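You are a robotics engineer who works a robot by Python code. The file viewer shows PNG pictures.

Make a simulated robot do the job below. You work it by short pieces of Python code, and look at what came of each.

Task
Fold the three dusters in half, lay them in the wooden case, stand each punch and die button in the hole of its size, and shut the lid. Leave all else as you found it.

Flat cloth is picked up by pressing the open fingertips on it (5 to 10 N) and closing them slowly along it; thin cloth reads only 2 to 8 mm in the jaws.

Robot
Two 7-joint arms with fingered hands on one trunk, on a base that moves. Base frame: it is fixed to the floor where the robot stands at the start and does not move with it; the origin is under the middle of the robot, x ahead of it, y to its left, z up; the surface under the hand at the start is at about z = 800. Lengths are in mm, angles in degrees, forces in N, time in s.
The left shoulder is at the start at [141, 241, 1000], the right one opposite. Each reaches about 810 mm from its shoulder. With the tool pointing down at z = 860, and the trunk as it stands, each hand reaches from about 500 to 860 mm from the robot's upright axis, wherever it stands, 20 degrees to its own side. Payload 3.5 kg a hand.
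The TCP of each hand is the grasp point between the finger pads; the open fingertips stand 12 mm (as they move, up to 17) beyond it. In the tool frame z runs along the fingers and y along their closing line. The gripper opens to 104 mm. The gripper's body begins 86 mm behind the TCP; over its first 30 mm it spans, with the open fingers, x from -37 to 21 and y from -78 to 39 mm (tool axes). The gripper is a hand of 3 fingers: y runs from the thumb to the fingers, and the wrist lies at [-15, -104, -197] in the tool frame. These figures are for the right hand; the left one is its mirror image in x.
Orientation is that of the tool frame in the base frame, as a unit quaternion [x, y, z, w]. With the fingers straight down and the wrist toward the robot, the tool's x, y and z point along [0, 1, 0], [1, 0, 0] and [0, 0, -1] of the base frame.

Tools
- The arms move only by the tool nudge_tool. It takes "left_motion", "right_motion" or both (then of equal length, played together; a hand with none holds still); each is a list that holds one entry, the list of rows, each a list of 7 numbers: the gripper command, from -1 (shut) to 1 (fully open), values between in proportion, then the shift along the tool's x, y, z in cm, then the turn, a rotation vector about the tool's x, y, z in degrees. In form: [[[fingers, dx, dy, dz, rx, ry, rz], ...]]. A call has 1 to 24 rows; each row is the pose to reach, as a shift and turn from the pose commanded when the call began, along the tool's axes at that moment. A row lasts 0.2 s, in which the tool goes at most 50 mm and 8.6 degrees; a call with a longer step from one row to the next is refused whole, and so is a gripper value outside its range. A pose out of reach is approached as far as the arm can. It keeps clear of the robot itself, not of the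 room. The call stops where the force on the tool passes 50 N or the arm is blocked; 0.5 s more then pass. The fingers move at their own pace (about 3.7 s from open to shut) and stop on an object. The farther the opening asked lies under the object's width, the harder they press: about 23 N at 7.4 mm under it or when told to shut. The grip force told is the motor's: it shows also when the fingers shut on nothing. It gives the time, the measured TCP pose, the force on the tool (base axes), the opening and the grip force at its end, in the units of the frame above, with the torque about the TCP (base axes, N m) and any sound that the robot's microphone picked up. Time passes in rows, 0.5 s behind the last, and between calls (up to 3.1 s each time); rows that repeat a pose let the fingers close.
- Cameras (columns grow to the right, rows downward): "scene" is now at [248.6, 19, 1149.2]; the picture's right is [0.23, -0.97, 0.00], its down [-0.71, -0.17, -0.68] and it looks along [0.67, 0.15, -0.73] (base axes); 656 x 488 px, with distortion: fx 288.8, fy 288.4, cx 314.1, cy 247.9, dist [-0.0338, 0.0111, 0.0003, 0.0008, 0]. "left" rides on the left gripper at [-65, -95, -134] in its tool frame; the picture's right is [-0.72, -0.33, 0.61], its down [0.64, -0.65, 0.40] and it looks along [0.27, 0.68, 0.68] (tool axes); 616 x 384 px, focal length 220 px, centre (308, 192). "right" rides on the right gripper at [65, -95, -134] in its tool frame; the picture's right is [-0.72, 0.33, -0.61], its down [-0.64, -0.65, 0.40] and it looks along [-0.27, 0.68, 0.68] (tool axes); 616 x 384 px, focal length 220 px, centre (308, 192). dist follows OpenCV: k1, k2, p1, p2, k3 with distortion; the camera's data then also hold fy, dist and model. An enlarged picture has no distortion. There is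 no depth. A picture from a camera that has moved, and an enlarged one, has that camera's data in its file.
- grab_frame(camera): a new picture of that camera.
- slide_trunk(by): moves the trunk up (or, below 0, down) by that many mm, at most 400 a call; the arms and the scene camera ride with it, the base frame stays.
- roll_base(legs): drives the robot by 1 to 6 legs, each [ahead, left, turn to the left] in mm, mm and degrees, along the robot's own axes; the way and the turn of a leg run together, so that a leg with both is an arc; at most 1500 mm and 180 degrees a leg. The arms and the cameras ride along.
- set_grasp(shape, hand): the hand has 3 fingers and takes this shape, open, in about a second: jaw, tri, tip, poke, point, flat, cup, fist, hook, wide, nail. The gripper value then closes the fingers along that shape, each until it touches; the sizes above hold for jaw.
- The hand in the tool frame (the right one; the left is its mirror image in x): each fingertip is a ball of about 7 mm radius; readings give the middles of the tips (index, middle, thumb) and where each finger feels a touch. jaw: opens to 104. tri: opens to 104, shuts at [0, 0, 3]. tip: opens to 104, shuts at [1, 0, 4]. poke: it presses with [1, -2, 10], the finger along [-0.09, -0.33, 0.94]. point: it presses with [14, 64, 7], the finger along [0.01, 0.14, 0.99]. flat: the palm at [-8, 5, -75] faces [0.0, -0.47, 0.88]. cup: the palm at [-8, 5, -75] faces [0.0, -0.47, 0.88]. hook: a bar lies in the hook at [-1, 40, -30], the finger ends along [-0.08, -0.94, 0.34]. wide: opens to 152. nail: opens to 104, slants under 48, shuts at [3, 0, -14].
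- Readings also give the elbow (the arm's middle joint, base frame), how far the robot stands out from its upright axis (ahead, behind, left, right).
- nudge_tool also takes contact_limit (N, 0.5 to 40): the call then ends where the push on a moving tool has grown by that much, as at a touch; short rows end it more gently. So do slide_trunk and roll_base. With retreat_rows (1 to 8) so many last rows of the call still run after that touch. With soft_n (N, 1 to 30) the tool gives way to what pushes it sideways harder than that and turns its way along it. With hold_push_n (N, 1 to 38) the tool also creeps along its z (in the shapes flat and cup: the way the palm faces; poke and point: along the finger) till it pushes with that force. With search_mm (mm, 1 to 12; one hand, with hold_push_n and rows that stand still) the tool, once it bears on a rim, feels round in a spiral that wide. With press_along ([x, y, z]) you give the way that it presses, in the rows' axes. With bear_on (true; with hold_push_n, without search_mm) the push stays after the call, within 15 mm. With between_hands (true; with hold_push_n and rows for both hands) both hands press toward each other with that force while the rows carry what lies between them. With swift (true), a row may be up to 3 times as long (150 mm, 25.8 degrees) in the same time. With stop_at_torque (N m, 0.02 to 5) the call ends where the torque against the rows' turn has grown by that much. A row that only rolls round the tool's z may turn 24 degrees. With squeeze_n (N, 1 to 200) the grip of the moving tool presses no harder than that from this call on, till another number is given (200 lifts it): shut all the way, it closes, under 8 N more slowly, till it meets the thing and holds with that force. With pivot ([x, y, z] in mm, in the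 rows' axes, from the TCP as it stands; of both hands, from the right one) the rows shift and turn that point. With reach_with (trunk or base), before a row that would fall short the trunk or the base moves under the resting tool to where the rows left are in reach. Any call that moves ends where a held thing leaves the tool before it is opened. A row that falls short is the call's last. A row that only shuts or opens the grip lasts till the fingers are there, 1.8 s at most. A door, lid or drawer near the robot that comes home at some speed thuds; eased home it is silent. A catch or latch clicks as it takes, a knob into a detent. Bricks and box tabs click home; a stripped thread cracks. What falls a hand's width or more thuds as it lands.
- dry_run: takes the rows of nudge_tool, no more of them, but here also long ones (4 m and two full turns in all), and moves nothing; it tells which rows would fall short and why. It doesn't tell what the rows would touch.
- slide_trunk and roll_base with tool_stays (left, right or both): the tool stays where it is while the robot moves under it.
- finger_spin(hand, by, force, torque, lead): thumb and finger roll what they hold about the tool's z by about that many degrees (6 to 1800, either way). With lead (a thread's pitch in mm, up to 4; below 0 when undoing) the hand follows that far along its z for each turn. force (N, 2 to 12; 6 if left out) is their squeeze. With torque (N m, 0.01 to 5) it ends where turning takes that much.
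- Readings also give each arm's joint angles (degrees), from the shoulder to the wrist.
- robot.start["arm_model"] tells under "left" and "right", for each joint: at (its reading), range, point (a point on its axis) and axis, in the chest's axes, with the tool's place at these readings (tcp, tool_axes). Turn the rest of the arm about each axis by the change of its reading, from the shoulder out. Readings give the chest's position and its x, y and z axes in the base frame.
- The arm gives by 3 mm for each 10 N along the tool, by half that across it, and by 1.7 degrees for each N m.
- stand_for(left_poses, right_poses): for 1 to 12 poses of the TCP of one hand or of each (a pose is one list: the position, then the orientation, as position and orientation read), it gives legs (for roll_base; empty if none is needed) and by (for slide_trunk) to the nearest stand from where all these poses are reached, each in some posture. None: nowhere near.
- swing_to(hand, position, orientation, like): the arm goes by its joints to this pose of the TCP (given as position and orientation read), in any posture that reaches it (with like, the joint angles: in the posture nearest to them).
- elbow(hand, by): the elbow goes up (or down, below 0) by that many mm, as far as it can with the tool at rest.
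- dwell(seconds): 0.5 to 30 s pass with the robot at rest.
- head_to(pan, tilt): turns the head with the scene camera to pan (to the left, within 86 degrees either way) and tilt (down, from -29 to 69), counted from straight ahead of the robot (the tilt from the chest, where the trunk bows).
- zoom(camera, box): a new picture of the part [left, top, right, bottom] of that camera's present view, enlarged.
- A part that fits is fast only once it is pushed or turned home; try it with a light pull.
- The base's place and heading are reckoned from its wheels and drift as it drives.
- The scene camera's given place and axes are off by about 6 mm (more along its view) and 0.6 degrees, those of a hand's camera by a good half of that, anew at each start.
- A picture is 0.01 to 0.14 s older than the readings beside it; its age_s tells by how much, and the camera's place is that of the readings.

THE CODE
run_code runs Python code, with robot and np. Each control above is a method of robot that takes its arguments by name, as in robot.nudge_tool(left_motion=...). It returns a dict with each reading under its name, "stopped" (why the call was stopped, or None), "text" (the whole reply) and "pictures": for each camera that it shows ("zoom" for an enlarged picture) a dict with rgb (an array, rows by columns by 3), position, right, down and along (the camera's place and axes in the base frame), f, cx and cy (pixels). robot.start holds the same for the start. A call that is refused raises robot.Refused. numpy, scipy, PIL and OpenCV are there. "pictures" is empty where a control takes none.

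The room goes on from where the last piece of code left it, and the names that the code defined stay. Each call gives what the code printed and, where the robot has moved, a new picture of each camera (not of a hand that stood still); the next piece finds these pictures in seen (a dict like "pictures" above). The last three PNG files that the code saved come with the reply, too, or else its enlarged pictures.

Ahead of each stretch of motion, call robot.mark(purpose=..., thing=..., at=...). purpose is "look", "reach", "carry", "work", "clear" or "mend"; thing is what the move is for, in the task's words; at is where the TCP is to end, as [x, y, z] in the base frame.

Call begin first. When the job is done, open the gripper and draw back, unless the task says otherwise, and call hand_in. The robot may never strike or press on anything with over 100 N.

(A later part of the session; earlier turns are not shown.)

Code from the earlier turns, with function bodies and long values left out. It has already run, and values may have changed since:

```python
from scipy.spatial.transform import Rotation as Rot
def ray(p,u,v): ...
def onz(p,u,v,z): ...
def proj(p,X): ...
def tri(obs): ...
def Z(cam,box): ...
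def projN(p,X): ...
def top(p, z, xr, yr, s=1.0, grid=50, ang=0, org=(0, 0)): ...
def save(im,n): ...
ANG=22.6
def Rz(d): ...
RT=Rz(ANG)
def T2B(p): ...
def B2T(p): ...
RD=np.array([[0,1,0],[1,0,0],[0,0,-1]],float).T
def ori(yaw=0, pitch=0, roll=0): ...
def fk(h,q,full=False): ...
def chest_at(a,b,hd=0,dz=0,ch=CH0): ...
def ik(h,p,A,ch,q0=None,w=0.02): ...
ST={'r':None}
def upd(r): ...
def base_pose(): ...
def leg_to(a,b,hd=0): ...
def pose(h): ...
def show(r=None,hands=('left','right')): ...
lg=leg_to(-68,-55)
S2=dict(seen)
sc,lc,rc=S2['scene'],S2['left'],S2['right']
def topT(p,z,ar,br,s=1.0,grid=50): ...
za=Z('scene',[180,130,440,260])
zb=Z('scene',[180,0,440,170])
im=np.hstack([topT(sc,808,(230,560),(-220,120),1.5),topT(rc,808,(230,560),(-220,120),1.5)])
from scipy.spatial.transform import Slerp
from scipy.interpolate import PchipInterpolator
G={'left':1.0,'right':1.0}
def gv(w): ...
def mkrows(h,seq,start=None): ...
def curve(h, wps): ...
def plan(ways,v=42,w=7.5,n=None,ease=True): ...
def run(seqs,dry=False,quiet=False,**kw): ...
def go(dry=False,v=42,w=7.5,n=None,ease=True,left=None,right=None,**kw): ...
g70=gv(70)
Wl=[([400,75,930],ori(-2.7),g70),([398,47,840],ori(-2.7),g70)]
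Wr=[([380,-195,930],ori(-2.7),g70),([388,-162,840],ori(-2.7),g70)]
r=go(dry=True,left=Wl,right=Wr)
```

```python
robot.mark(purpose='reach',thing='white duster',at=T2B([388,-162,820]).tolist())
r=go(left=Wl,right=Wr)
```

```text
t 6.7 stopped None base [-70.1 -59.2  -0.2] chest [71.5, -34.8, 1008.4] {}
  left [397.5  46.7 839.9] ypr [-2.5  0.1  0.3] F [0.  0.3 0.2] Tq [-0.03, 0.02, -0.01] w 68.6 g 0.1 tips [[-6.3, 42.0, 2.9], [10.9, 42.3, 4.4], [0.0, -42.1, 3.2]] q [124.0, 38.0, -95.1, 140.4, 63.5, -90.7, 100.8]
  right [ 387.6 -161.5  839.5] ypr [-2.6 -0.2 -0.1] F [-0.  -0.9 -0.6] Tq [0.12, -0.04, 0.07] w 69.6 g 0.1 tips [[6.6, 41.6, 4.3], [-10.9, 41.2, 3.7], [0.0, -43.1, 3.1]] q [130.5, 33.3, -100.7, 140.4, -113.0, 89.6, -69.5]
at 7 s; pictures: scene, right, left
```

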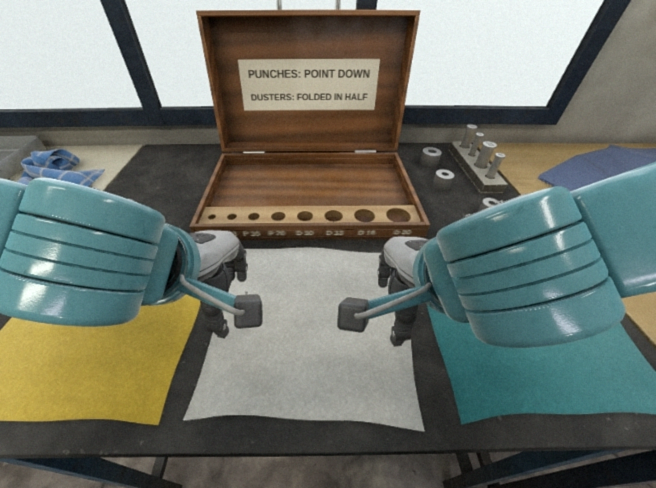

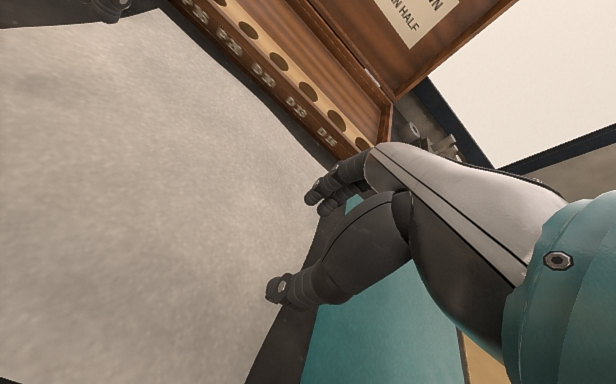

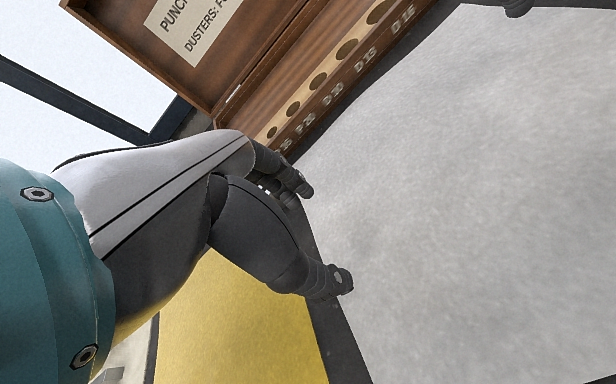

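```python
def still(hands,gs,**kw):
    r=upd(robot.nudge_tool(**{h+'_motion':[[[float(g),0,0,0,0,0,0] for g in gs]] for h in hands},**kw))
    for h in hands: G[h]=gs[-1]
    show(r,hands);return r
LR=('left','right')
r=upd(robot.nudge_tool(left_motion=[[[g70,-0.1,0,0.6,0,0,0],[g70,-0.2,0,1.1,0,0,0]]+[[g70,-0.25,0,1.3,0,0,0]]*6],
  right_motion=[[[g70,0,0,0.6,0,0,0],[g70,0,0,1.1,0,0,0]]+[[g70,0,0,1.3,0,0,0]]*6],hold_push_n=7))
print(r['text']);show()
```

```text
time: 8.9
left_position: [350.2, 193.9, 811.9]
left_orientation: [0.575, 0.818, 0.004, 0.0]
left_force: [0.2, 0.6, 7.5]
left_mean force: [0.16, 0.1, 4.26]
left_wrist_torque: [0.21, -0.25, 0.06]
left_gripper_width: 68.8
left_grasp_force: 0.1
left_shape: jaw
left_fingertips: [[-6.3, 42.0, 2.9], [10.9, 42.3, 4.4], [0.7, -43.6, 2.9]]
left_joint angles: [119.9, 37.2, -98.3, 140.7, 56.9, -90.3, 102.5]
left_elbow: [172.0, 439.0, 1043.0]
right_position: [421.0, -0.4, 812.2]
right_orientation: [0.574, 0.819, 0.001, 0.003]
right_force: [-0.2, -0.9, 8.0]
right_mean force: [0.21, -0.69, 4.26]
right_wrist_torque: [0.01, -0.17, 0.02]
right_gripper_width: 69.6
right_grasp_force: 0.1
right_shape: jaw
right_fingertips: [[6.6, 41.6, 4.3], [-11.2, 41.7, 4.1], [0.0, -43.1, 3.1]]
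right_joint angles: [126.7, 32.6, -104.2, 141.0, -119.5, 89.6, -67.1]
right_elbow: [473.0, -280.0, 1074.0]
left joints allow a turn about the tool's z of: [260.0, -120.0]
right joints allow a turn about the tool's z of: [280.0, -70.0]
trunk travel left (down, up): [-101.0, 653.0]
robot x, y, heading: [-41.9, -81.6, 22.4]
stands out: [540.0, 240.0, 460.0, 440.0]
chest position: [70.8, -34.9, 1008.4]
chest axes: [[0.8714, 0.3576, -0.3358], [-0.3797, 0.9251, 0.0], [0.3106, 0.1275, 0.9419]]
head pan, tilt: [0.1, 45.0]
t 8.9 stopped None base [-70.  -59.2  -0.2] chest [70.8, -34.9, 1008.4] {}
  left [397.8  44.4 811.9] ypr [-2.8  0.4  0.3] F [0.4 0.5 7.5] Tq [0.1, -0.31, 0.06] w 68.8 g 0.1 tips [[-6.3, 42.0, 2.9], [10.9, 42.3, 4.4], [0.7, -43.6, 2.9]] q [119.9, 37.2, -98.3, 140.7, 56.9, -90.3, 102.5]
  right [ 388.5 -162.2  812.2] ypr [-2.6  0.3 -0.2] F [-0.5 -0.8  8. ] Tq [-0.06, -0.16, 0.02] w 69.6 g 0.1 tips [[6.6, 41.6, 4.3], [-11.2, 41.7, 4.1], [0.0, -43.1, 3.1]] q [126.7, 32.6, -104.2, 141.0, -119.5, 89.6, -67.1]
at 9 s; pictures: scene, right, left
```

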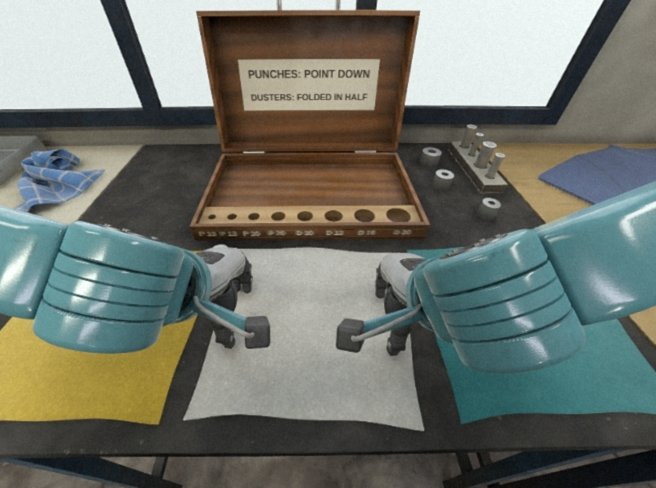

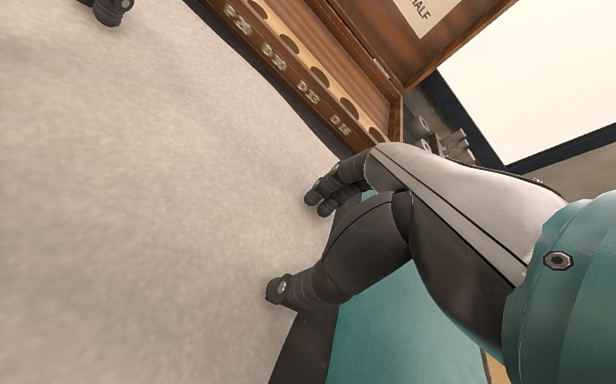

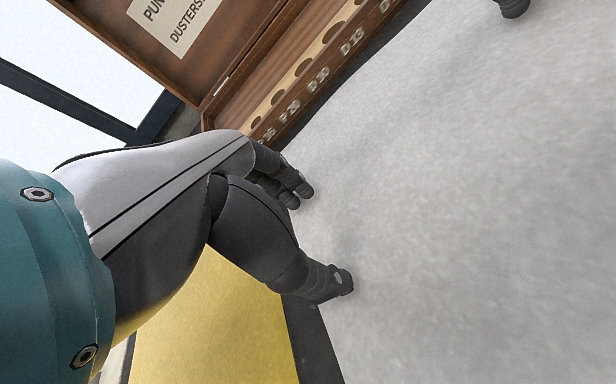

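```python
robot.mark(purpose='work',thing='white duster (pinch up the midline)',at=T2B([388,-162,812]).tolist())
gs=[g70]*2+list(np.linspace(g70,-1,15)[1:])+[-1]*2
r=upd(robot.nudge_tool(left_motion=[[[float(g),0,0,0,-0.9,0,0] for g in gs]],right_motion=[[[float(g),0,0,0,-0.35,0,0] for g in gs]],hold_push_n=7))
G['left']=G['right']=-1
print(r['text']);show()
```

```text
time: 13.2
left_position: [351.0, 193.7, 811.7]
left_orientation: [0.574, 0.819, 0.01, 0.005]
left_force: [1.7, 0.6, 2.9]
left_mean force: [1.59, 0.34, 6.39]
left_wrist_torque: [0.01, 0.1, 0.02]
left_gripper_width: 23.7
left_grasp_force: 3.0
left_shape: jaw
left_fingertips: [[-5.7, 17.9, 3.7], [10.8, 20.1, 3.0], [-0.3, -15.0, 1.5]]
left_joint angles: [119.6, 37.0, -98.3, 141.3, 55.7, -91.0, 103.3]
left_elbow: [173.0, 439.0, 1042.0]
right_position: [421.2, 0.6, 812.8]
right_orientation: [0.574, 0.819, 0.008, 0.004]
right_force: [1.7, 0.2, 1.3]
right_mean force: [0.69, 0.07, 6.23]
right_wrist_torque: [0.05, 0.04, 0.02]
right_gripper_width: 49.9
right_grasp_force: 0.1
right_shape: jaw
right_fingertips: [[6.3, 36.0, 3.8], [-10.2, 31.7, 3.7], [0.1, -33.7, 2.8]]
right_joint angles: [126.7, 32.3, -104.2, 141.4, -120.2, 90.1, -66.4]
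right_elbow: [473.0, -279.0, 1074.0]
left joints allow a turn about the tool's z of: [260.0, -70.0]
right joints allow a turn about the tool's z of: [280.0, -70.0]
trunk travel left (down, up): [-103.0, 652.0]
robot x, y, heading: [-41.9, -81.6, 22.4]
stands out: [520.0, 240.0, 460.0, 440.0]
chest position: [71.4, -34.7, 1008.1]
chest axes: [[0.8711, 0.3575, -0.3367], [-0.3797, 0.9251, 0.0], [0.3115, 0.1278, 0.9416]]
head pan, tilt: [0.1, 45.0]
stopped in row 7 (right hand): the held thing left the tool; the commanded pose is now the measured one
t 13.2 stopped stopped in row 7 (right hand): the held thing left the tool; the commanded pose is now the measured one base [-70.  -59.2  -0.2] chest [71.4, -34.7, 1008.1] {}
  left [398.5  43.9 811.7] ypr [-2.7  1.3  0.2] F [ 1.8 -0.1  2.9] Tq [0.05, 0.09, 0.02] w 23.7 g 3.0 tips [[-5.7, 17.9, 3.7], [10.8, 20.1, 3.0], [-0.3, -15.0, 1.5]] q [119.6, 37.0, -98.3, 141.3, 55.7, -91.0, 103.3]
  right [ 389.1 -161.3  812.8] ypr [-2.7  1.   0.2] F [ 1.6 -0.5  1.3] Tq [0.06, 0.02, 0.02] w 49.9 g 0.1 tips [[6.3, 36.0, 3.8], [-10.2, 31.7, 3.7], [0.1, -33.7, 2.8]] q [126.7, 32.3, -104.2, 141.4, -120.2, 90.1, -66.4]
at 13 s; pictures: scene, right, left
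```

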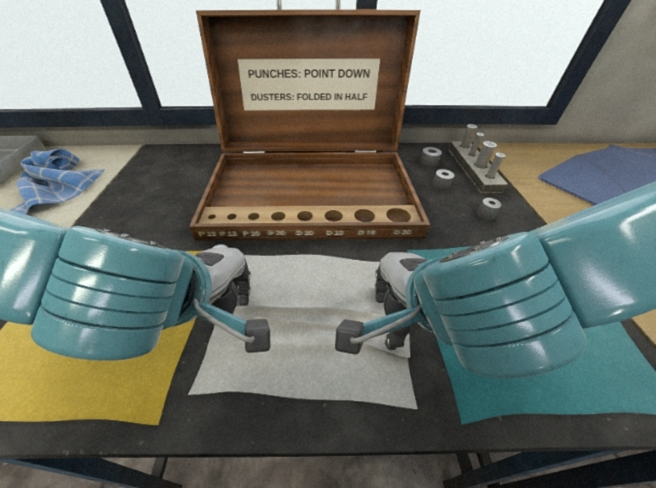

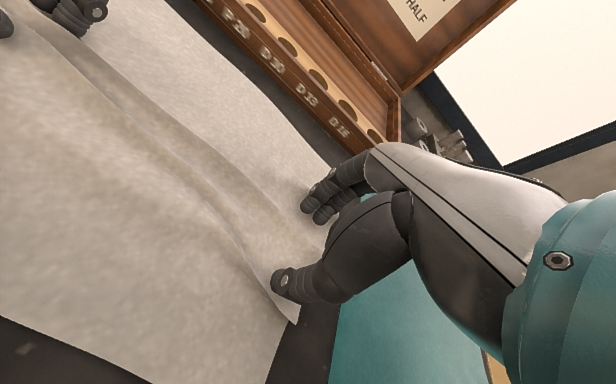

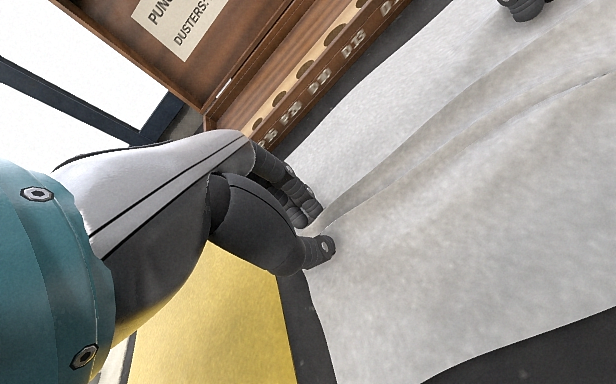

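```python
S3=dict(seen)
a=Z('right',[220,150,400,340]);b=Z('left',[240,150,400,300])
save(a['rgb'],'a.png');save(b['rgb'],'b.png')
save(np.hstack([topT(S3['scene'],801,(230,560),(-220,120),1.5),topT(S2['scene'],801,(230,560),(-220,120),1.5)]),'c.png')
```

```text
at 13 s; pictures: a.png, b.png, c.png
```

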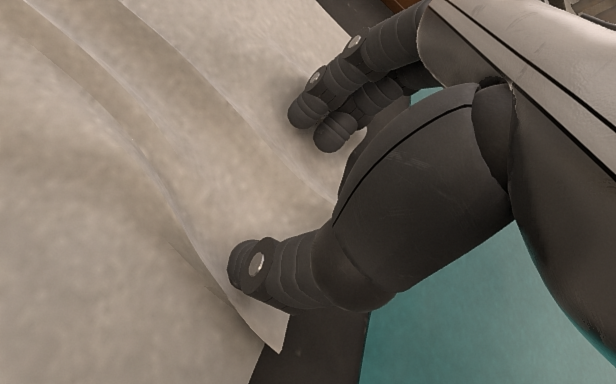

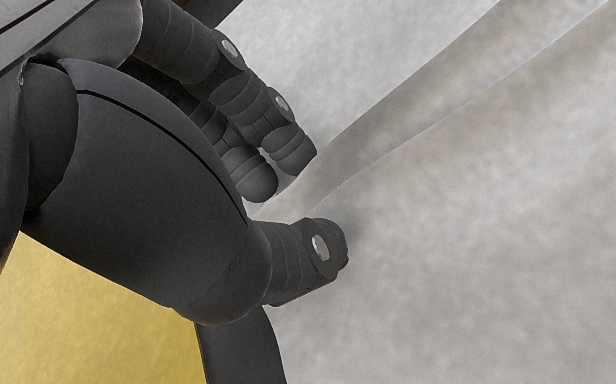

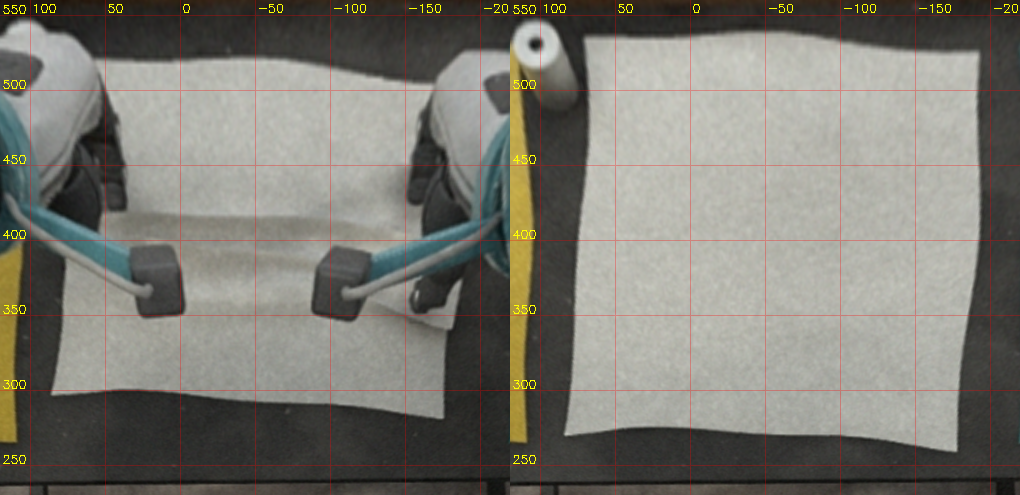

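```python
r=still(LR,[-1]*4,hold_push_n=6)
print(r['text'])
```

```text
t 19.1 stopped None base [-70.  -59.2  -0.2] chest [70.7, -34.9, 1008.5] {}
  left [398.6  43.9 811.4] ypr [-2.7  1.3  0.1] F [-0.9  1.   7.3] Tq [-0.02, 0.04, 0.03] w 4.5 g 22.6 tips [[-10.2, 8.6, 2.7], [11.4, 6.1, 2.4], [-1.7, -1.2, 0.5]] q [119.3, 37.1, -98.2, 141.2, 55.5, -90.9, 103.1]
  right [ 388.6 -160.6  812.6] ypr [-2.7  0.8  0.1] F [ 1.  -0.8  7.2] Tq [0.1, 0.24, 0.06] w 45.4 g 0.0 tips [[6.2, 29.4, 4.3], [-11.4, 30.2, 4.3], [0.4, -29.9, 2.3]] q [126.5, 32.3, -104.1, 141.2, -120.1, 89.9, -66.6]
time: 19.1
left_position: [351.1, 193.7, 811.4]
left_orientation: [0.574, 0.819, 0.01, 0.006]
left_force: [-1.2, 0.6, 7.3]
left_mean force: [-0.12, 0.57, 5.95]
left_wrist_torque: [-0.03, 0.03, 0.03]
left_gripper_width: 4.5
left_grasp_force: 22.6
left_shape: jaw
left_fingertips: [[-10.2, 8.6, 2.7], [11.4, 6.1, 2.4], [-1.7, -1.2, 0.5]]
left_joint angles: [119.3, 37.1, -98.2, 141.2, 55.5, -90.9, 103.1]
left_elbow: [173.0, 439.0, 1040.0]
right_position: [420.5, 1.1, 812.6]
right_orientation: [0.574, 0.819, 0.006, 0.003]
right_force: [1.2, -0.4, 7.2]
right_mean force: [0.8, -0.44, 5.85]
right_wrist_torque: [0.0, 0.26, 0.06]
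right_gripper_width: 45.4
right_grasp_force: 0.0
right_shape: jaw
right_fingertips: [[6.2, 29.4, 4.3], [-11.4, 30.2, 4.3], [0.4, -29.9, 2.3]]
right_joint angles: [126.5, 32.3, -104.1, 141.2, -120.1, 89.9, -66.6]
right_elbow: [473.0, -279.0, 1073.0]
left joints allow a turn about the tool's z of: [260.0, -70.0]
right joints allow a turn about the tool's z of: [280.0, -70.0]
trunk travel left (down, up): [-103.0, 652.0]
robot x, y, heading: [-41.9, -81.6, 22.4]
stands out: [520.0, 240.0, 460.0, 440.0]
chest position: [70.7, -34.9, 1008.5]
chest axes: [[0.8714, 0.3576, -0.3357], [-0.3797, 0.9251, -0.0001], [0.3106, 0.1275, 0.942]]
head pan, tilt: [0.1, 45.0]
at 19 s; pictures: scene, right, left
```

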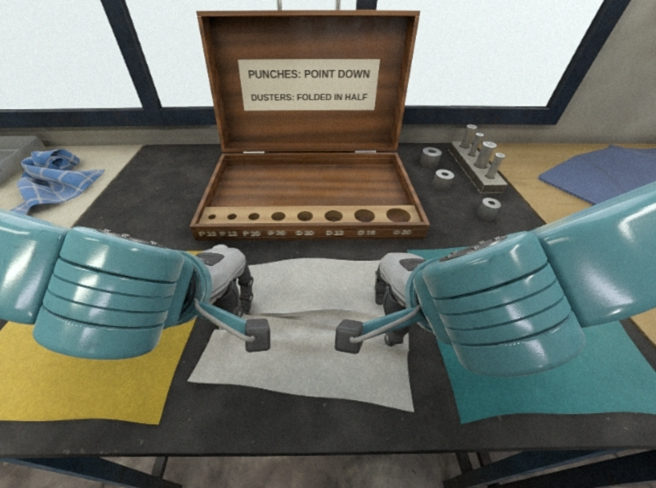

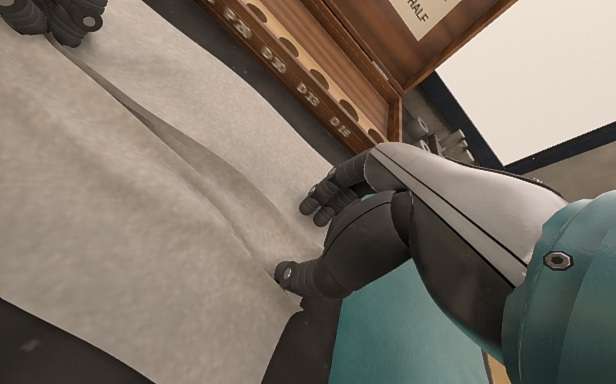

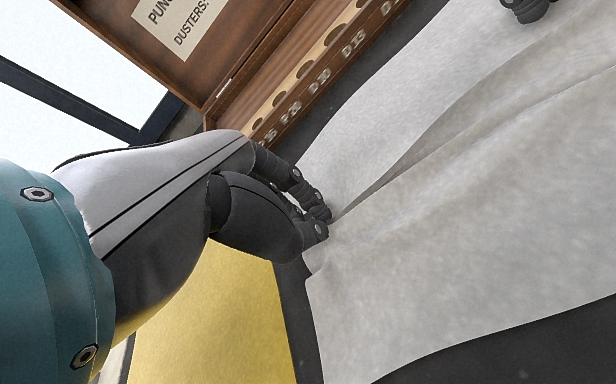

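```python
r=still(('right',),[-0.6,-1,-1],hold_push_n=6)
print(r['text'])
```

```text
t 29.6 stopped None base [-70.  -59.2  -0.2] chest [71.1, -34.8, 1008.3] {}
  right [ 389.2 -160.9  812.8] ypr [-2.7  0.8  0.1] F [1.7 0.  5.6] Tq [-0.01, 0.19, -0.01] w 45.6 g 0.1 tips [[6.2, 29.4, 4.3], [-11.4, 30.2, 4.3], [0.4, -29.9, 2.3]] q [126.5, 32.4, -104.0, 141.2, -120.1, 90.0, -66.6]
time: 29.6
left_position: [350.9, 193.7, 811.5]
left_orientation: [0.574, 0.819, 0.01, 0.006]
left_force: [0.0, 0.7, 5.0]
left_mean force: [0.06, 0.68, 4.96]
left_wrist_torque: [-0.01, -0.02, 0.04]
left_gripper_width: 4.5
left_grasp_force: 23.1
left_shape: jaw
left_fingertips: [[-10.2, 8.6, 2.7], [11.4, 6.1, 2.4], [-1.7, -1.2, 0.5]]
left_joint angles: [119.3, 37.1, -98.2, 141.2, 55.6, -91.0, 103.2]
left_elbow: [173.0, 439.0, 1041.0]
right_position: [421.2, 1.0, 812.8]
right_orientation: [0.574, 0.819, 0.006, 0.003]
right_force: [1.6, 0.7, 5.6]
right_mean force: [1.58, 0.25, 5.75]
right_wrist_torque: [-0.08, 0.17, -0.01]
right_gripper_width: 45.6
right_grasp_force: 0.1
right_shape: jaw
right_fingertips: [[6.2, 29.4, 4.3], [-11.4, 30.2, 4.3], [0.4, -29.9, 2.3]]
right_joint angles: [126.5, 32.4, -104.0, 141.2, -120.1, 90.0, -66.6]
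right_elbow: [473.0, -279.0, 1073.0]
right joints allow a turn about the tool's z of: [280.0, -70.0]
trunk travel left (down, up): [-103.0, 652.0]
robot x, y, heading: [-41.9, -81.6, 22.4]
stands out: [520.0, 240.0, 460.0, 440.0]
chest position: [71.1, -34.8, 1008.3]
chest axes: [[0.8713, 0.3575, -0.3362], [-0.3796, 0.9251, -0.0001], [0.311, 0.1277, 0.9418]]
head pan, tilt: [0.1, 45.0]
at 30 s; pictures: scene
```

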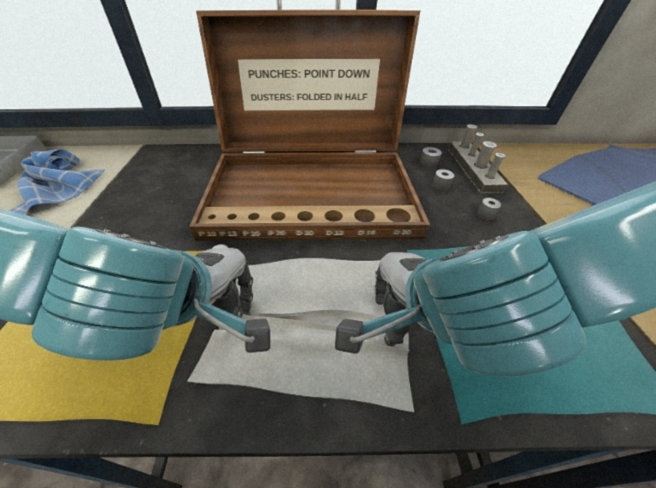

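```python
robot.mark(purpose='mend',thing='white duster (right pinch)',at=T2B([389,-161,812]).tolist())
r=still(('right',),[gv(53),-1,-1],hold_push_n=5)
print(r['text'])
```

```text
t 33.0 stopped None base [-70.  -59.2  -0.2] chest [71.2, -34.9, 1008.3] {}
  right [ 388.8 -161.8  811.5] ypr [-2.6  1.  -0. ] F [ 1.1 -1.8  2.7] Tq [0.01, 0.04, 0.05] w 0.0 g 23.0 tips [[6.0, -4.7, 1.2], [-8.6, -5.2, 0.9], [-1.3, -10.3, 0.6]] q [126.3, 32.4, -104.2, 141.5, -120.6, 90.3, -66.4]
time: 33.0
left_position: [351.0, 193.6, 811.5]
left_orientation: [0.574, 0.819, 0.01, 0.006]
left_force: [0.0, 0.6, 5.2]
left_mean force: [0.08, 0.66, 4.88]
left_wrist_torque: [0.03, 0.01, 0.05]
left_gripper_width: 4.5
left_grasp_force: 22.7
left_shape: jaw
left_fingertips: [[-10.2, 8.6, 2.7], [11.4, 6.1, 2.4], [-1.7, -1.2, 0.5]]
left_joint angles: [119.3, 37.1, -98.2, 141.3, 55.6, -91.0, 103.2]
left_elbow: [173.0, 439.0, 1041.0]
right_position: [421.1, -0.0, 811.5]
right_orientation: [0.574, 0.819, 0.007, 0.005]
right_force: [1.7, -1.2, 2.7]
right_mean force: [0.68, -0.03, 4.62]
right_wrist_torque: [-0.01, 0.04, 0.05]
right_gripper_width: 0.0
right_grasp_force: 23.0
right_shape: jaw
right_fingertips: [[6.0, -4.7, 1.2], [-8.6, -5.2, 0.9], [-1.3, -10.3, 0.6]]
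right_joint angles: [126.3, 32.4, -104.2, 141.5, -120.6, 90.3, -66.4]
right_elbow: [474.0, -279.0, 1072.0]
right joints allow a turn about the tool's z of: [280.0, -70.0]
trunk travel left (down, up): [-103.0, 652.0]
robot x, y, heading: [-41.9, -81.6, 22.4]
stands out: [520.0, 240.0, 460.0, 440.0]
chest position: [71.2, -34.9, 1008.3]
chest axes: [[0.8713, 0.3575, -0.3362], [-0.3796, 0.9252, 0.0001], [0.3111, 0.1276, 0.9418]]
head pan, tilt: [0.1, 45.0]
at 33 s; pictures: scene, right
```

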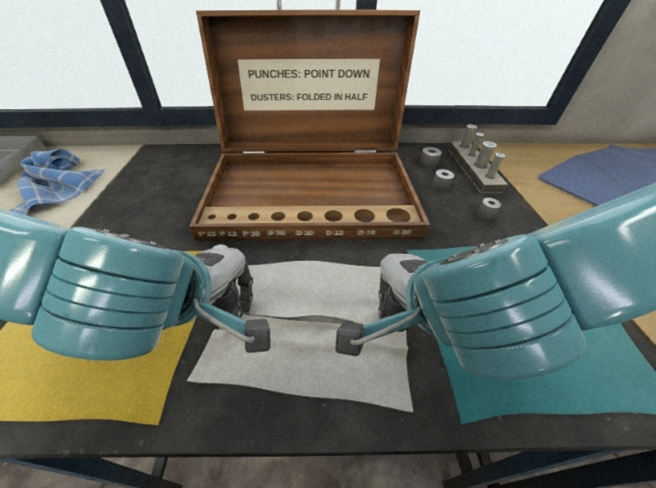

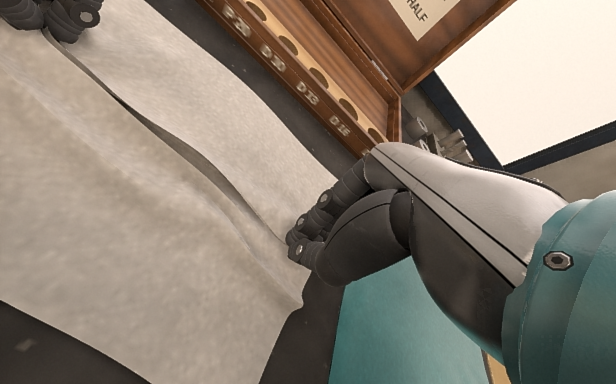

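```python
S3=dict(seen)
a=Z('right',[230,185,370,325]);b=Z('left',[255,180,375,290]);c=Z('right',[0,0,130,90])
save(a['rgb'],'a.png');save(np.hstack([b['rgb'],c['rgb']]),'b.png')
save(np.hstack([topT(S3['scene'],801,(230,560),(-220,120),1.5),topT(S2['scene'],801,(230,560),(-220,120),1.5)]),'c.png')
```

```text
at 33 s; pictures: a.png, b.png, c.png
```

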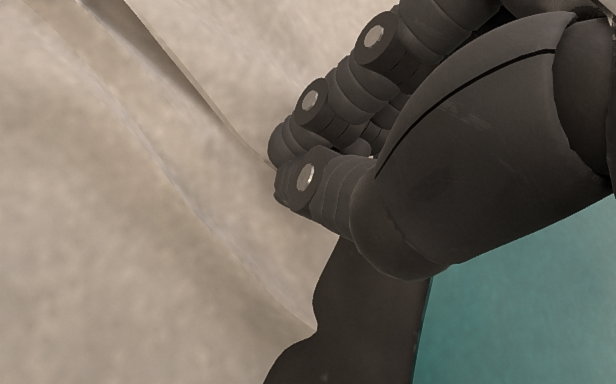

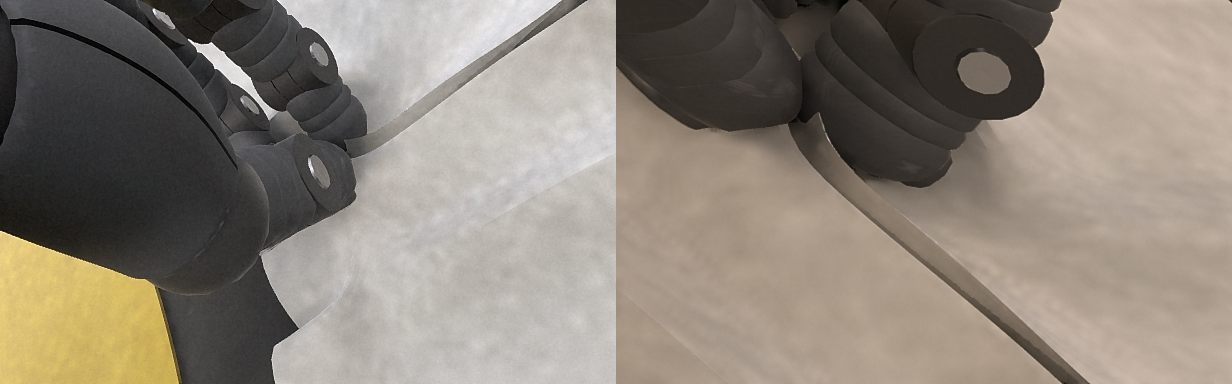

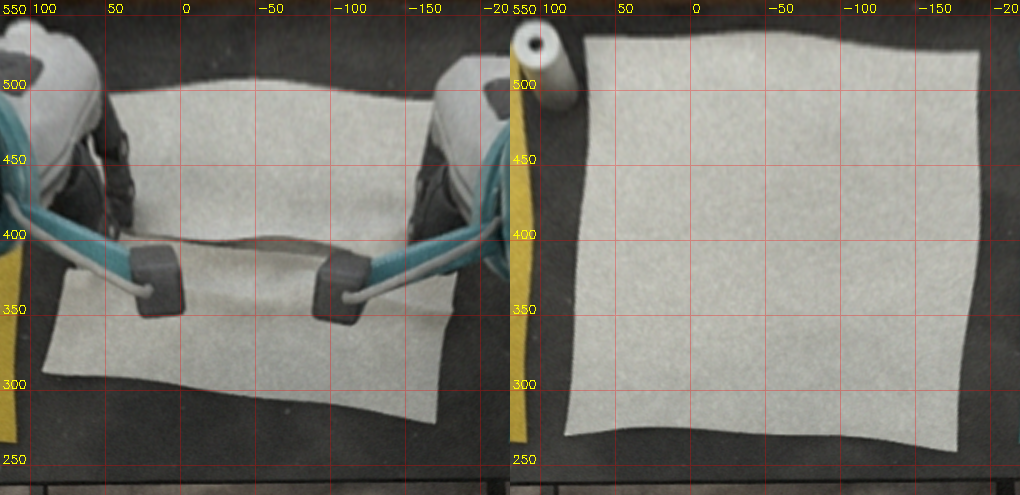

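```python
robot.mark(purpose='work',thing='white duster (fold by lifting its midline)',at=T2B([392,-162,885]).tolist())
r=go(left=[([399,45,885],ori(-2.7,1),-1)],right=[([392,-162,885],ori(-2.7,1),-1)],v=18)
```

```text
t 34.0 stopped stopped in row 3 (right hand): the held thing left the tool; the commanded pose is now the measured one base [-70.  -59.2  -0.2] chest [71.4, -34.8, 1008.3] {}
  left [398.8  44.5 838.6] ypr [-2.7  1.3  0.2] F [-0.5 -0.3 -0.5] Tq [0.01, -0.09, 0.03] w 3.8 g 23.0 tips [[-8.3, 7.0, 2.8], [11.4, 6.1, 2.4], [0.0, 0.2, 0.1]] q [122.3, 37.7, -94.2, 140.8, 61.6, -92.0, 101.1]
  right [ 390.5 -161.7  839.7] ypr [-2.6  0.8  0. ] F [ 0.  -0.8 -1.1] Tq [0.11, -0.07, 0.06] w 0.0 g 23.0 tips [[6.0, -4.7, 1.2], [-9.2, -3.9, 1.5], [0.3, -10.4, 1.0]] q [129.6, 33.4, -100.2, 140.6, -114.5, 90.6, -69.2]
at 34 s; pictures: scene, right, left
```

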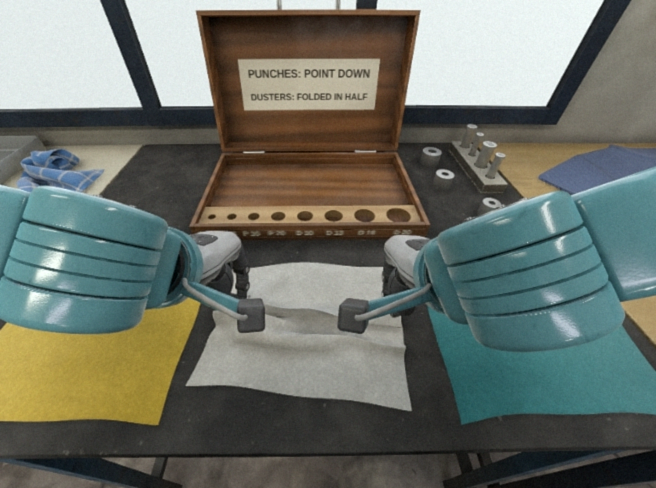

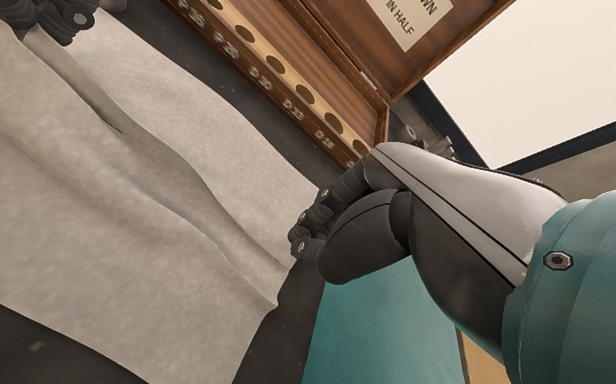

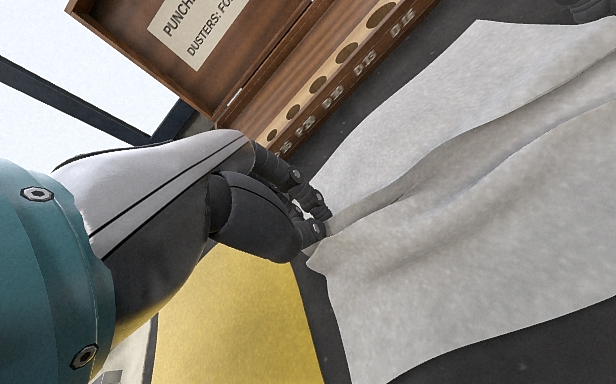

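```python
S3=dict(seen)
a=Z('right',[0,0,380,384]);b=Z('left',[270,100,500,330]);c=Z('scene',[170,240,450,430])
save(np.hstack([a['rgb'],b['rgb']]),'a.png');save(c['rgb'],'b.png')
save(np.hstack([topT(S3['scene'],803,(230,560),(-220,120),1.5),topT(S3['right'],803,(230,560),(-220,120),1.5),topT(S3['left'],803,(230,560),(-220,120),1.5)]),'c.png')
```

```text
at 34 s; pictures: a.png, b.png, c.png
```

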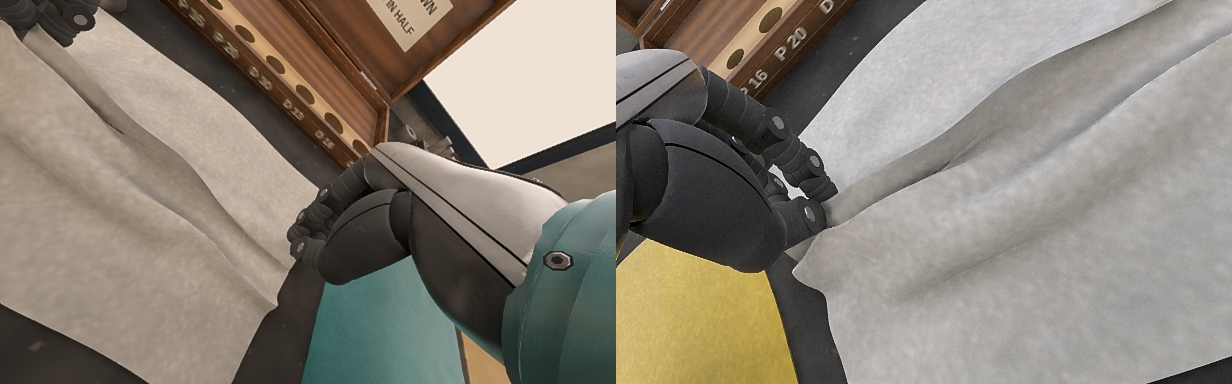

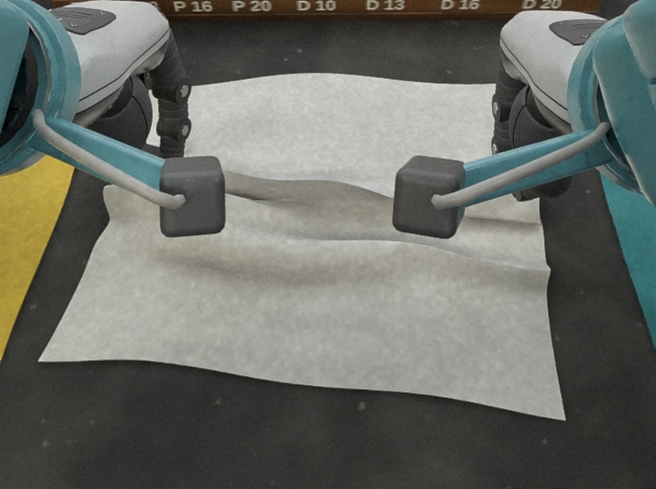

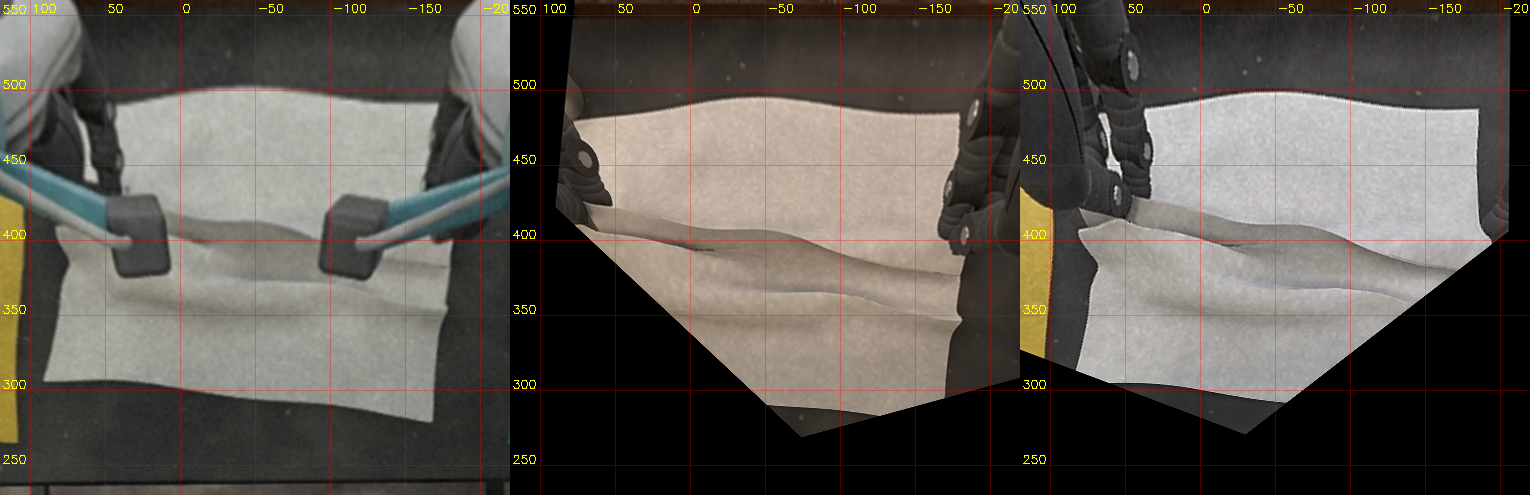

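```python
robot.mark(purpose='mend',thing='white duster (smooth out pleats)',at=T2B([370,-152,838]).tolist())
r=go(left=[([424,45,832],ori(-2.7,1),-1),([428,45,822],ori(-2.7,1),-1)],right=[([378,-156,839],ori(-2.7,1),gv(54)),([369,-153,838],ori(-2.7,1),gv(54))],v=12)
r=go(left=[([428,45,822],ori(-2.7,1),gv(40))],n=1)
```

```text
t 35.7 stopped None base [-70.  -59.2  -0.2] chest [71.6, -34.7, 1008.2] {}
  left [428.1  44.9 821.7] ypr [-2.7  1.1  0.2] F [-0.3 -0.3  0.3] Tq [0.02, -0.02, 0.03] w 3.2 g 23.1 tips [[-5.4, 7.7, 3.0], [11.1, 7.8, 3.3], [1.0, 0.0, -0.4]] q [119.3, 38.1, -96.1, 135.3, 57.2, -88.4, 96.6]
  right [ 369.1 -152.8  837.8] ypr [-2.7  0.9  0.1] F [ 0.6 -0.5 -1. ] Tq [0.07, -0.01, 0.05] w 50.6 g 0.0 tips [[6.1, 33.2, 4.3], [-10.5, 33.0, 3.7], [0.2, -33.9, 1.8]] q [129.5, 30.1, -99.1, 143.5, -113.3, 93.3, -63.7]
t 36.4 stopped None base [-70.  -59.2  -0.2] chest [71.6, -34.7, 1008.2] {}
  left [428.   44.6 821.9] ypr [-2.6  0.7 -0.4] F [-0.3  0.   0.4] Tq [0.01, -0.03, 0.02] w 24.6 g 0.0 tips [[-5.9, 22.4, 3.0], [11.0, 21.9, 4.3], [-0.1, -19.4, 3.0]] q [119.1, 38.5, -95.8, 135.2, 57.6, -87.9, 96.3]
at 37 s; pictures: scene, right, left
```

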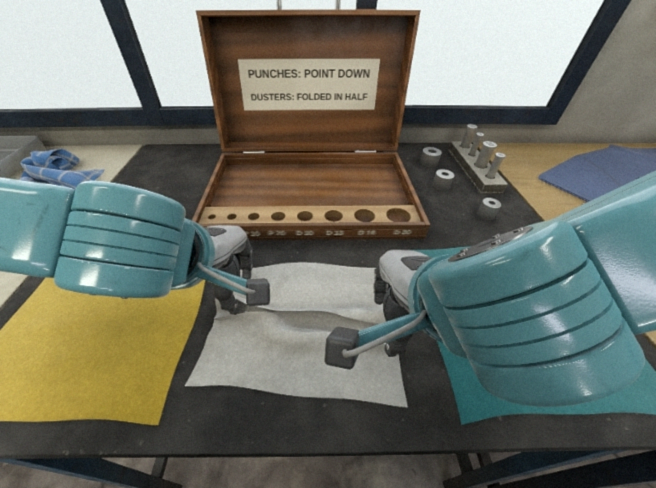

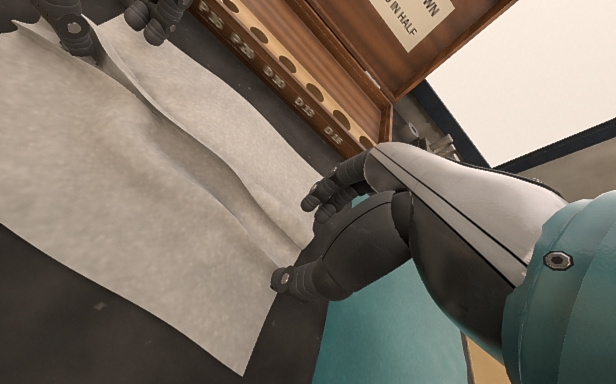

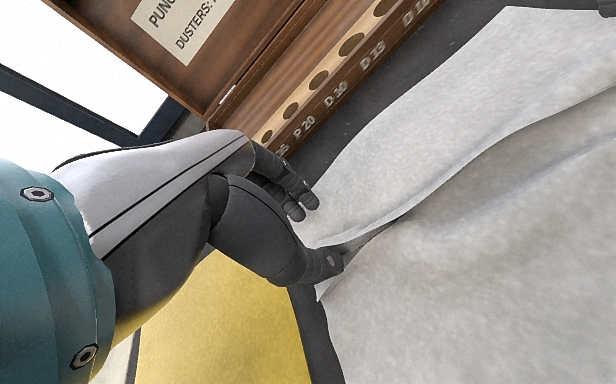

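```python
S3=dict(seen)
a=Z('right',[0,0,200,125]);b=Z('left',[270,170,440,330]);c=Z('scene',[170,240,450,430])
save(np.hstack([a['rgb'],b['rgb']]),'a.png');save(c['rgb'],'b.png')
save(np.hstack([topT(S3['scene'],803,(230,560),(-220,120),1.5),topT(S3['right'],803,(230,560),(-220,120),1.5),topT(S3['left'],803,(230,560),(-220,120),1.5)]),'c.png')
```

```text
at 37 s; pictures: a.png, b.png, c.png
```

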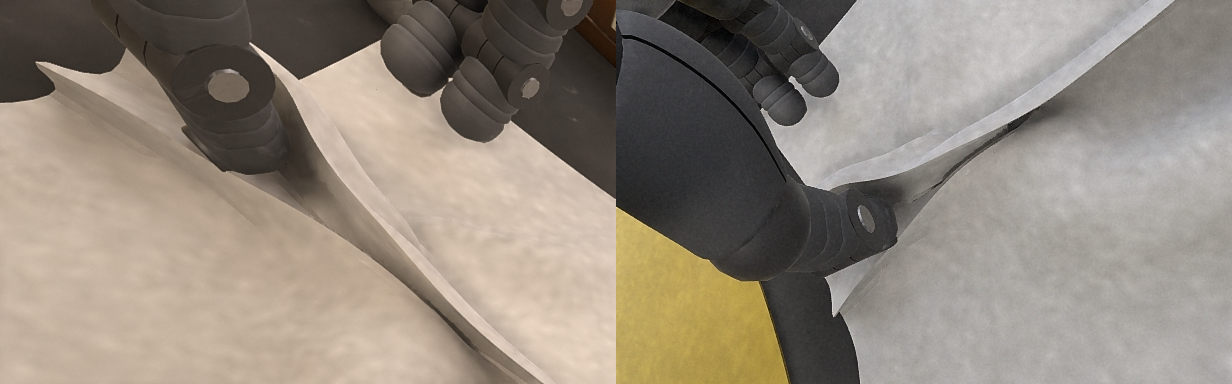

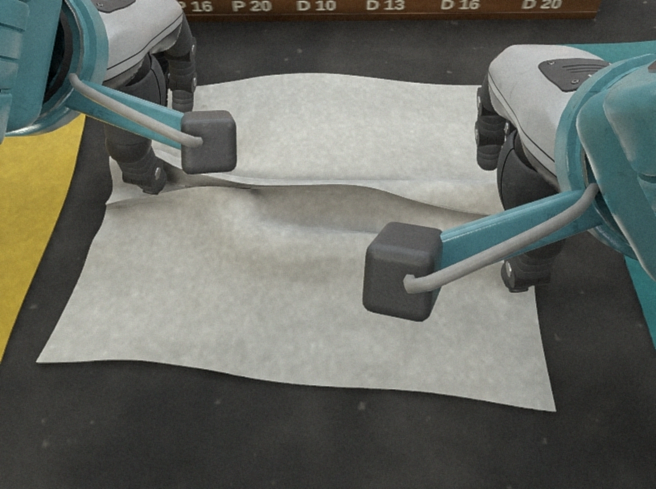

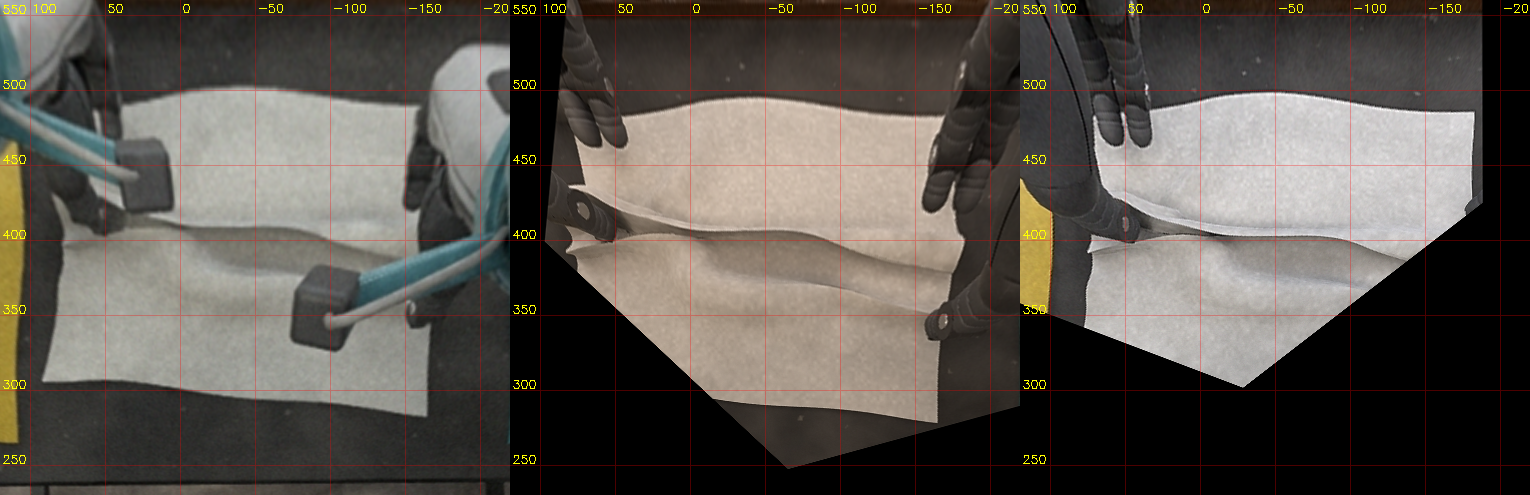

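```python
g50=gv(50)
r=go(left=[([428,45,838],ori(-2.7,1),g50),([406,47,840],ori(-2.7,1),g50),([405,47,819],ori(-2.7,1),g50)],
     right=[([368,-149,838],ori(-2.7,.8),g50),([365,-144,835],ori(-2.7,.8),g50),([365,-143,819],ori(-2.7,.8),g50)],v=14)
r=still(LR,[g50]*4,hold_push_n=5)
```

```text
t 38.2 stopped None base [-70.  -59.2  -0.2] chest [71.8, -34.6, 1007.6] {}
  left [404.5  47.5 819.3] ypr [-2.7  1.1  0.2] F [ 0.4 -0.2  0.2] Tq [0.02, 0.06, 0.02] w 48.3 g 0.0 tips [[-5.6, 31.1, 4.0], [11.1, 31.5, 4.3], [-0.3, -33.5, 2.8]] q [119.7, 38.3, -96.4, 140.4, 57.3, -90.8, 100.7]
  right [ 365.4 -143.2  819.1] ypr [-2.7  0.9  0.1] F [ 0.6 -0.5  0.1] Tq [0.06, 0.08, 0.05] w 50.2 g 0.0 tips [[5.4, 31.7, 3.4], [-11.0, 33.6, 4.2], [-0.2, -33.1, 3.2]] q [127.1, 26.9, -101.2, 143.4, -116.5, 94.2, -60.4]
t 39.4 stopped None base [-70.  -59.2  -0.2] chest [71.4, -34.7, 1007.8] {}
  left [404.7  47.2 812.8] ypr [-2.7  1.2  0.1] F [ 0.  -0.4  4.5] Tq [0.08, 0.14, 0.06] w 48.6 g 0.1 tips [[-5.6, 31.1, 4.0], [11.1, 31.5, 4.3], [-0.3, -33.5, 2.8]] q [118.7, 38.2, -97.1, 140.3, 55.8, -90.6, 101.0]
  right [ 365.2 -143.2  812.9] ypr [-2.7  0.9  0.1] F [ 0.9 -0.6  2.4] Tq [0.06, 0.13, 0.05] w 50.2 g 0.1 tips [[5.4, 31.7, 3.4], [-11.0, 33.6, 4.2], [-0.2, -33.1, 3.2]] q [126.2, 26.6, -102.1, 143.4, -118.0, 94.1, -59.9]
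at 39 s; pictures: scene, right, left
```

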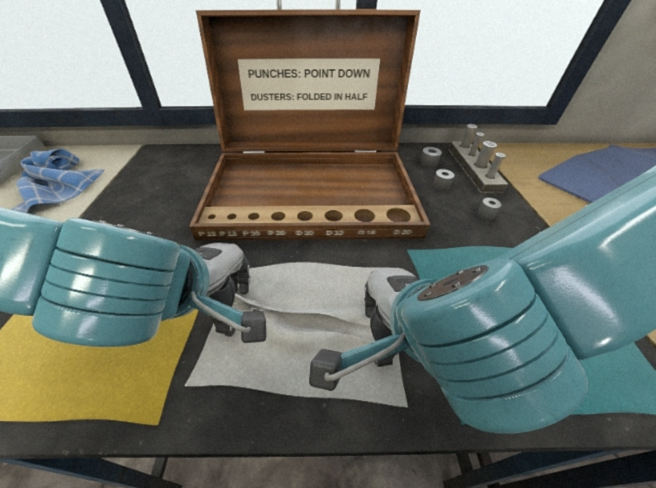

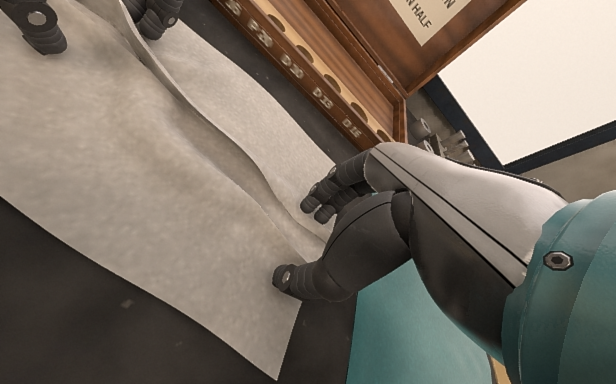

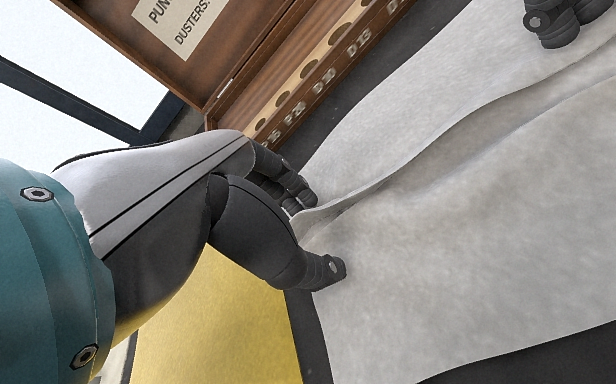

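```python
gs=[g50,g50,1,1]
r=upd(robot.nudge_tool(left_motion=[[[float(g),0,0,0,0.4,0,0] for g in gs]],right_motion=[[[float(g),0,0,0,0.4,0,0] for g in gs]],hold_push_n=5))
G['left']=G['right']=1
show()
def maps(ar=(230,560),br=(-220,120),z=802,s=1.5,cams=('scene','right','left')):
    P={c:robot.grab_frame(camera=c)['pictures'][c] for c in cams}
    save(np.hstack([topT(P[c],z,ar,br,s) for c in cams]),'c.png');return P
P=maps()
```

```text
t 42.5 stopped None base [-70.  -59.2  -0.2] chest [71.4, -34.7, 1007.7] {}
  left [405.7  47.2 810.9] ypr [-2.7  1.1  0.1] F [ 2.3 -0.5  5.3] Tq [0.06, -0.17, 0.01] w 99.5 g 0.1 tips [[-5.7, 58.6, 2.8], [10.9, 58.7, 4.2], [1.3, -58.8, 2.1]] q [118.3, 38.2, -97.2, 140.1, 55.4, -90.5, 100.8]
  right [ 365.3 -142.8  811. ] ypr [-2.6  1.  -0. ] F [ 0.3 -0.3  4.5] Tq [-0.01, -0.14, 0.05] w 97.0 g 0.1 tips [[5.6, 57.9, 3.7], [-10.2, 61.4, 4.2], [0.6, -59.9, 0.9]] q [126.0, 26.4, -102.4, 143.4, -118.4, 94.3, -59.7]
at 42 s; pictures: scene, right, left, c.png
```

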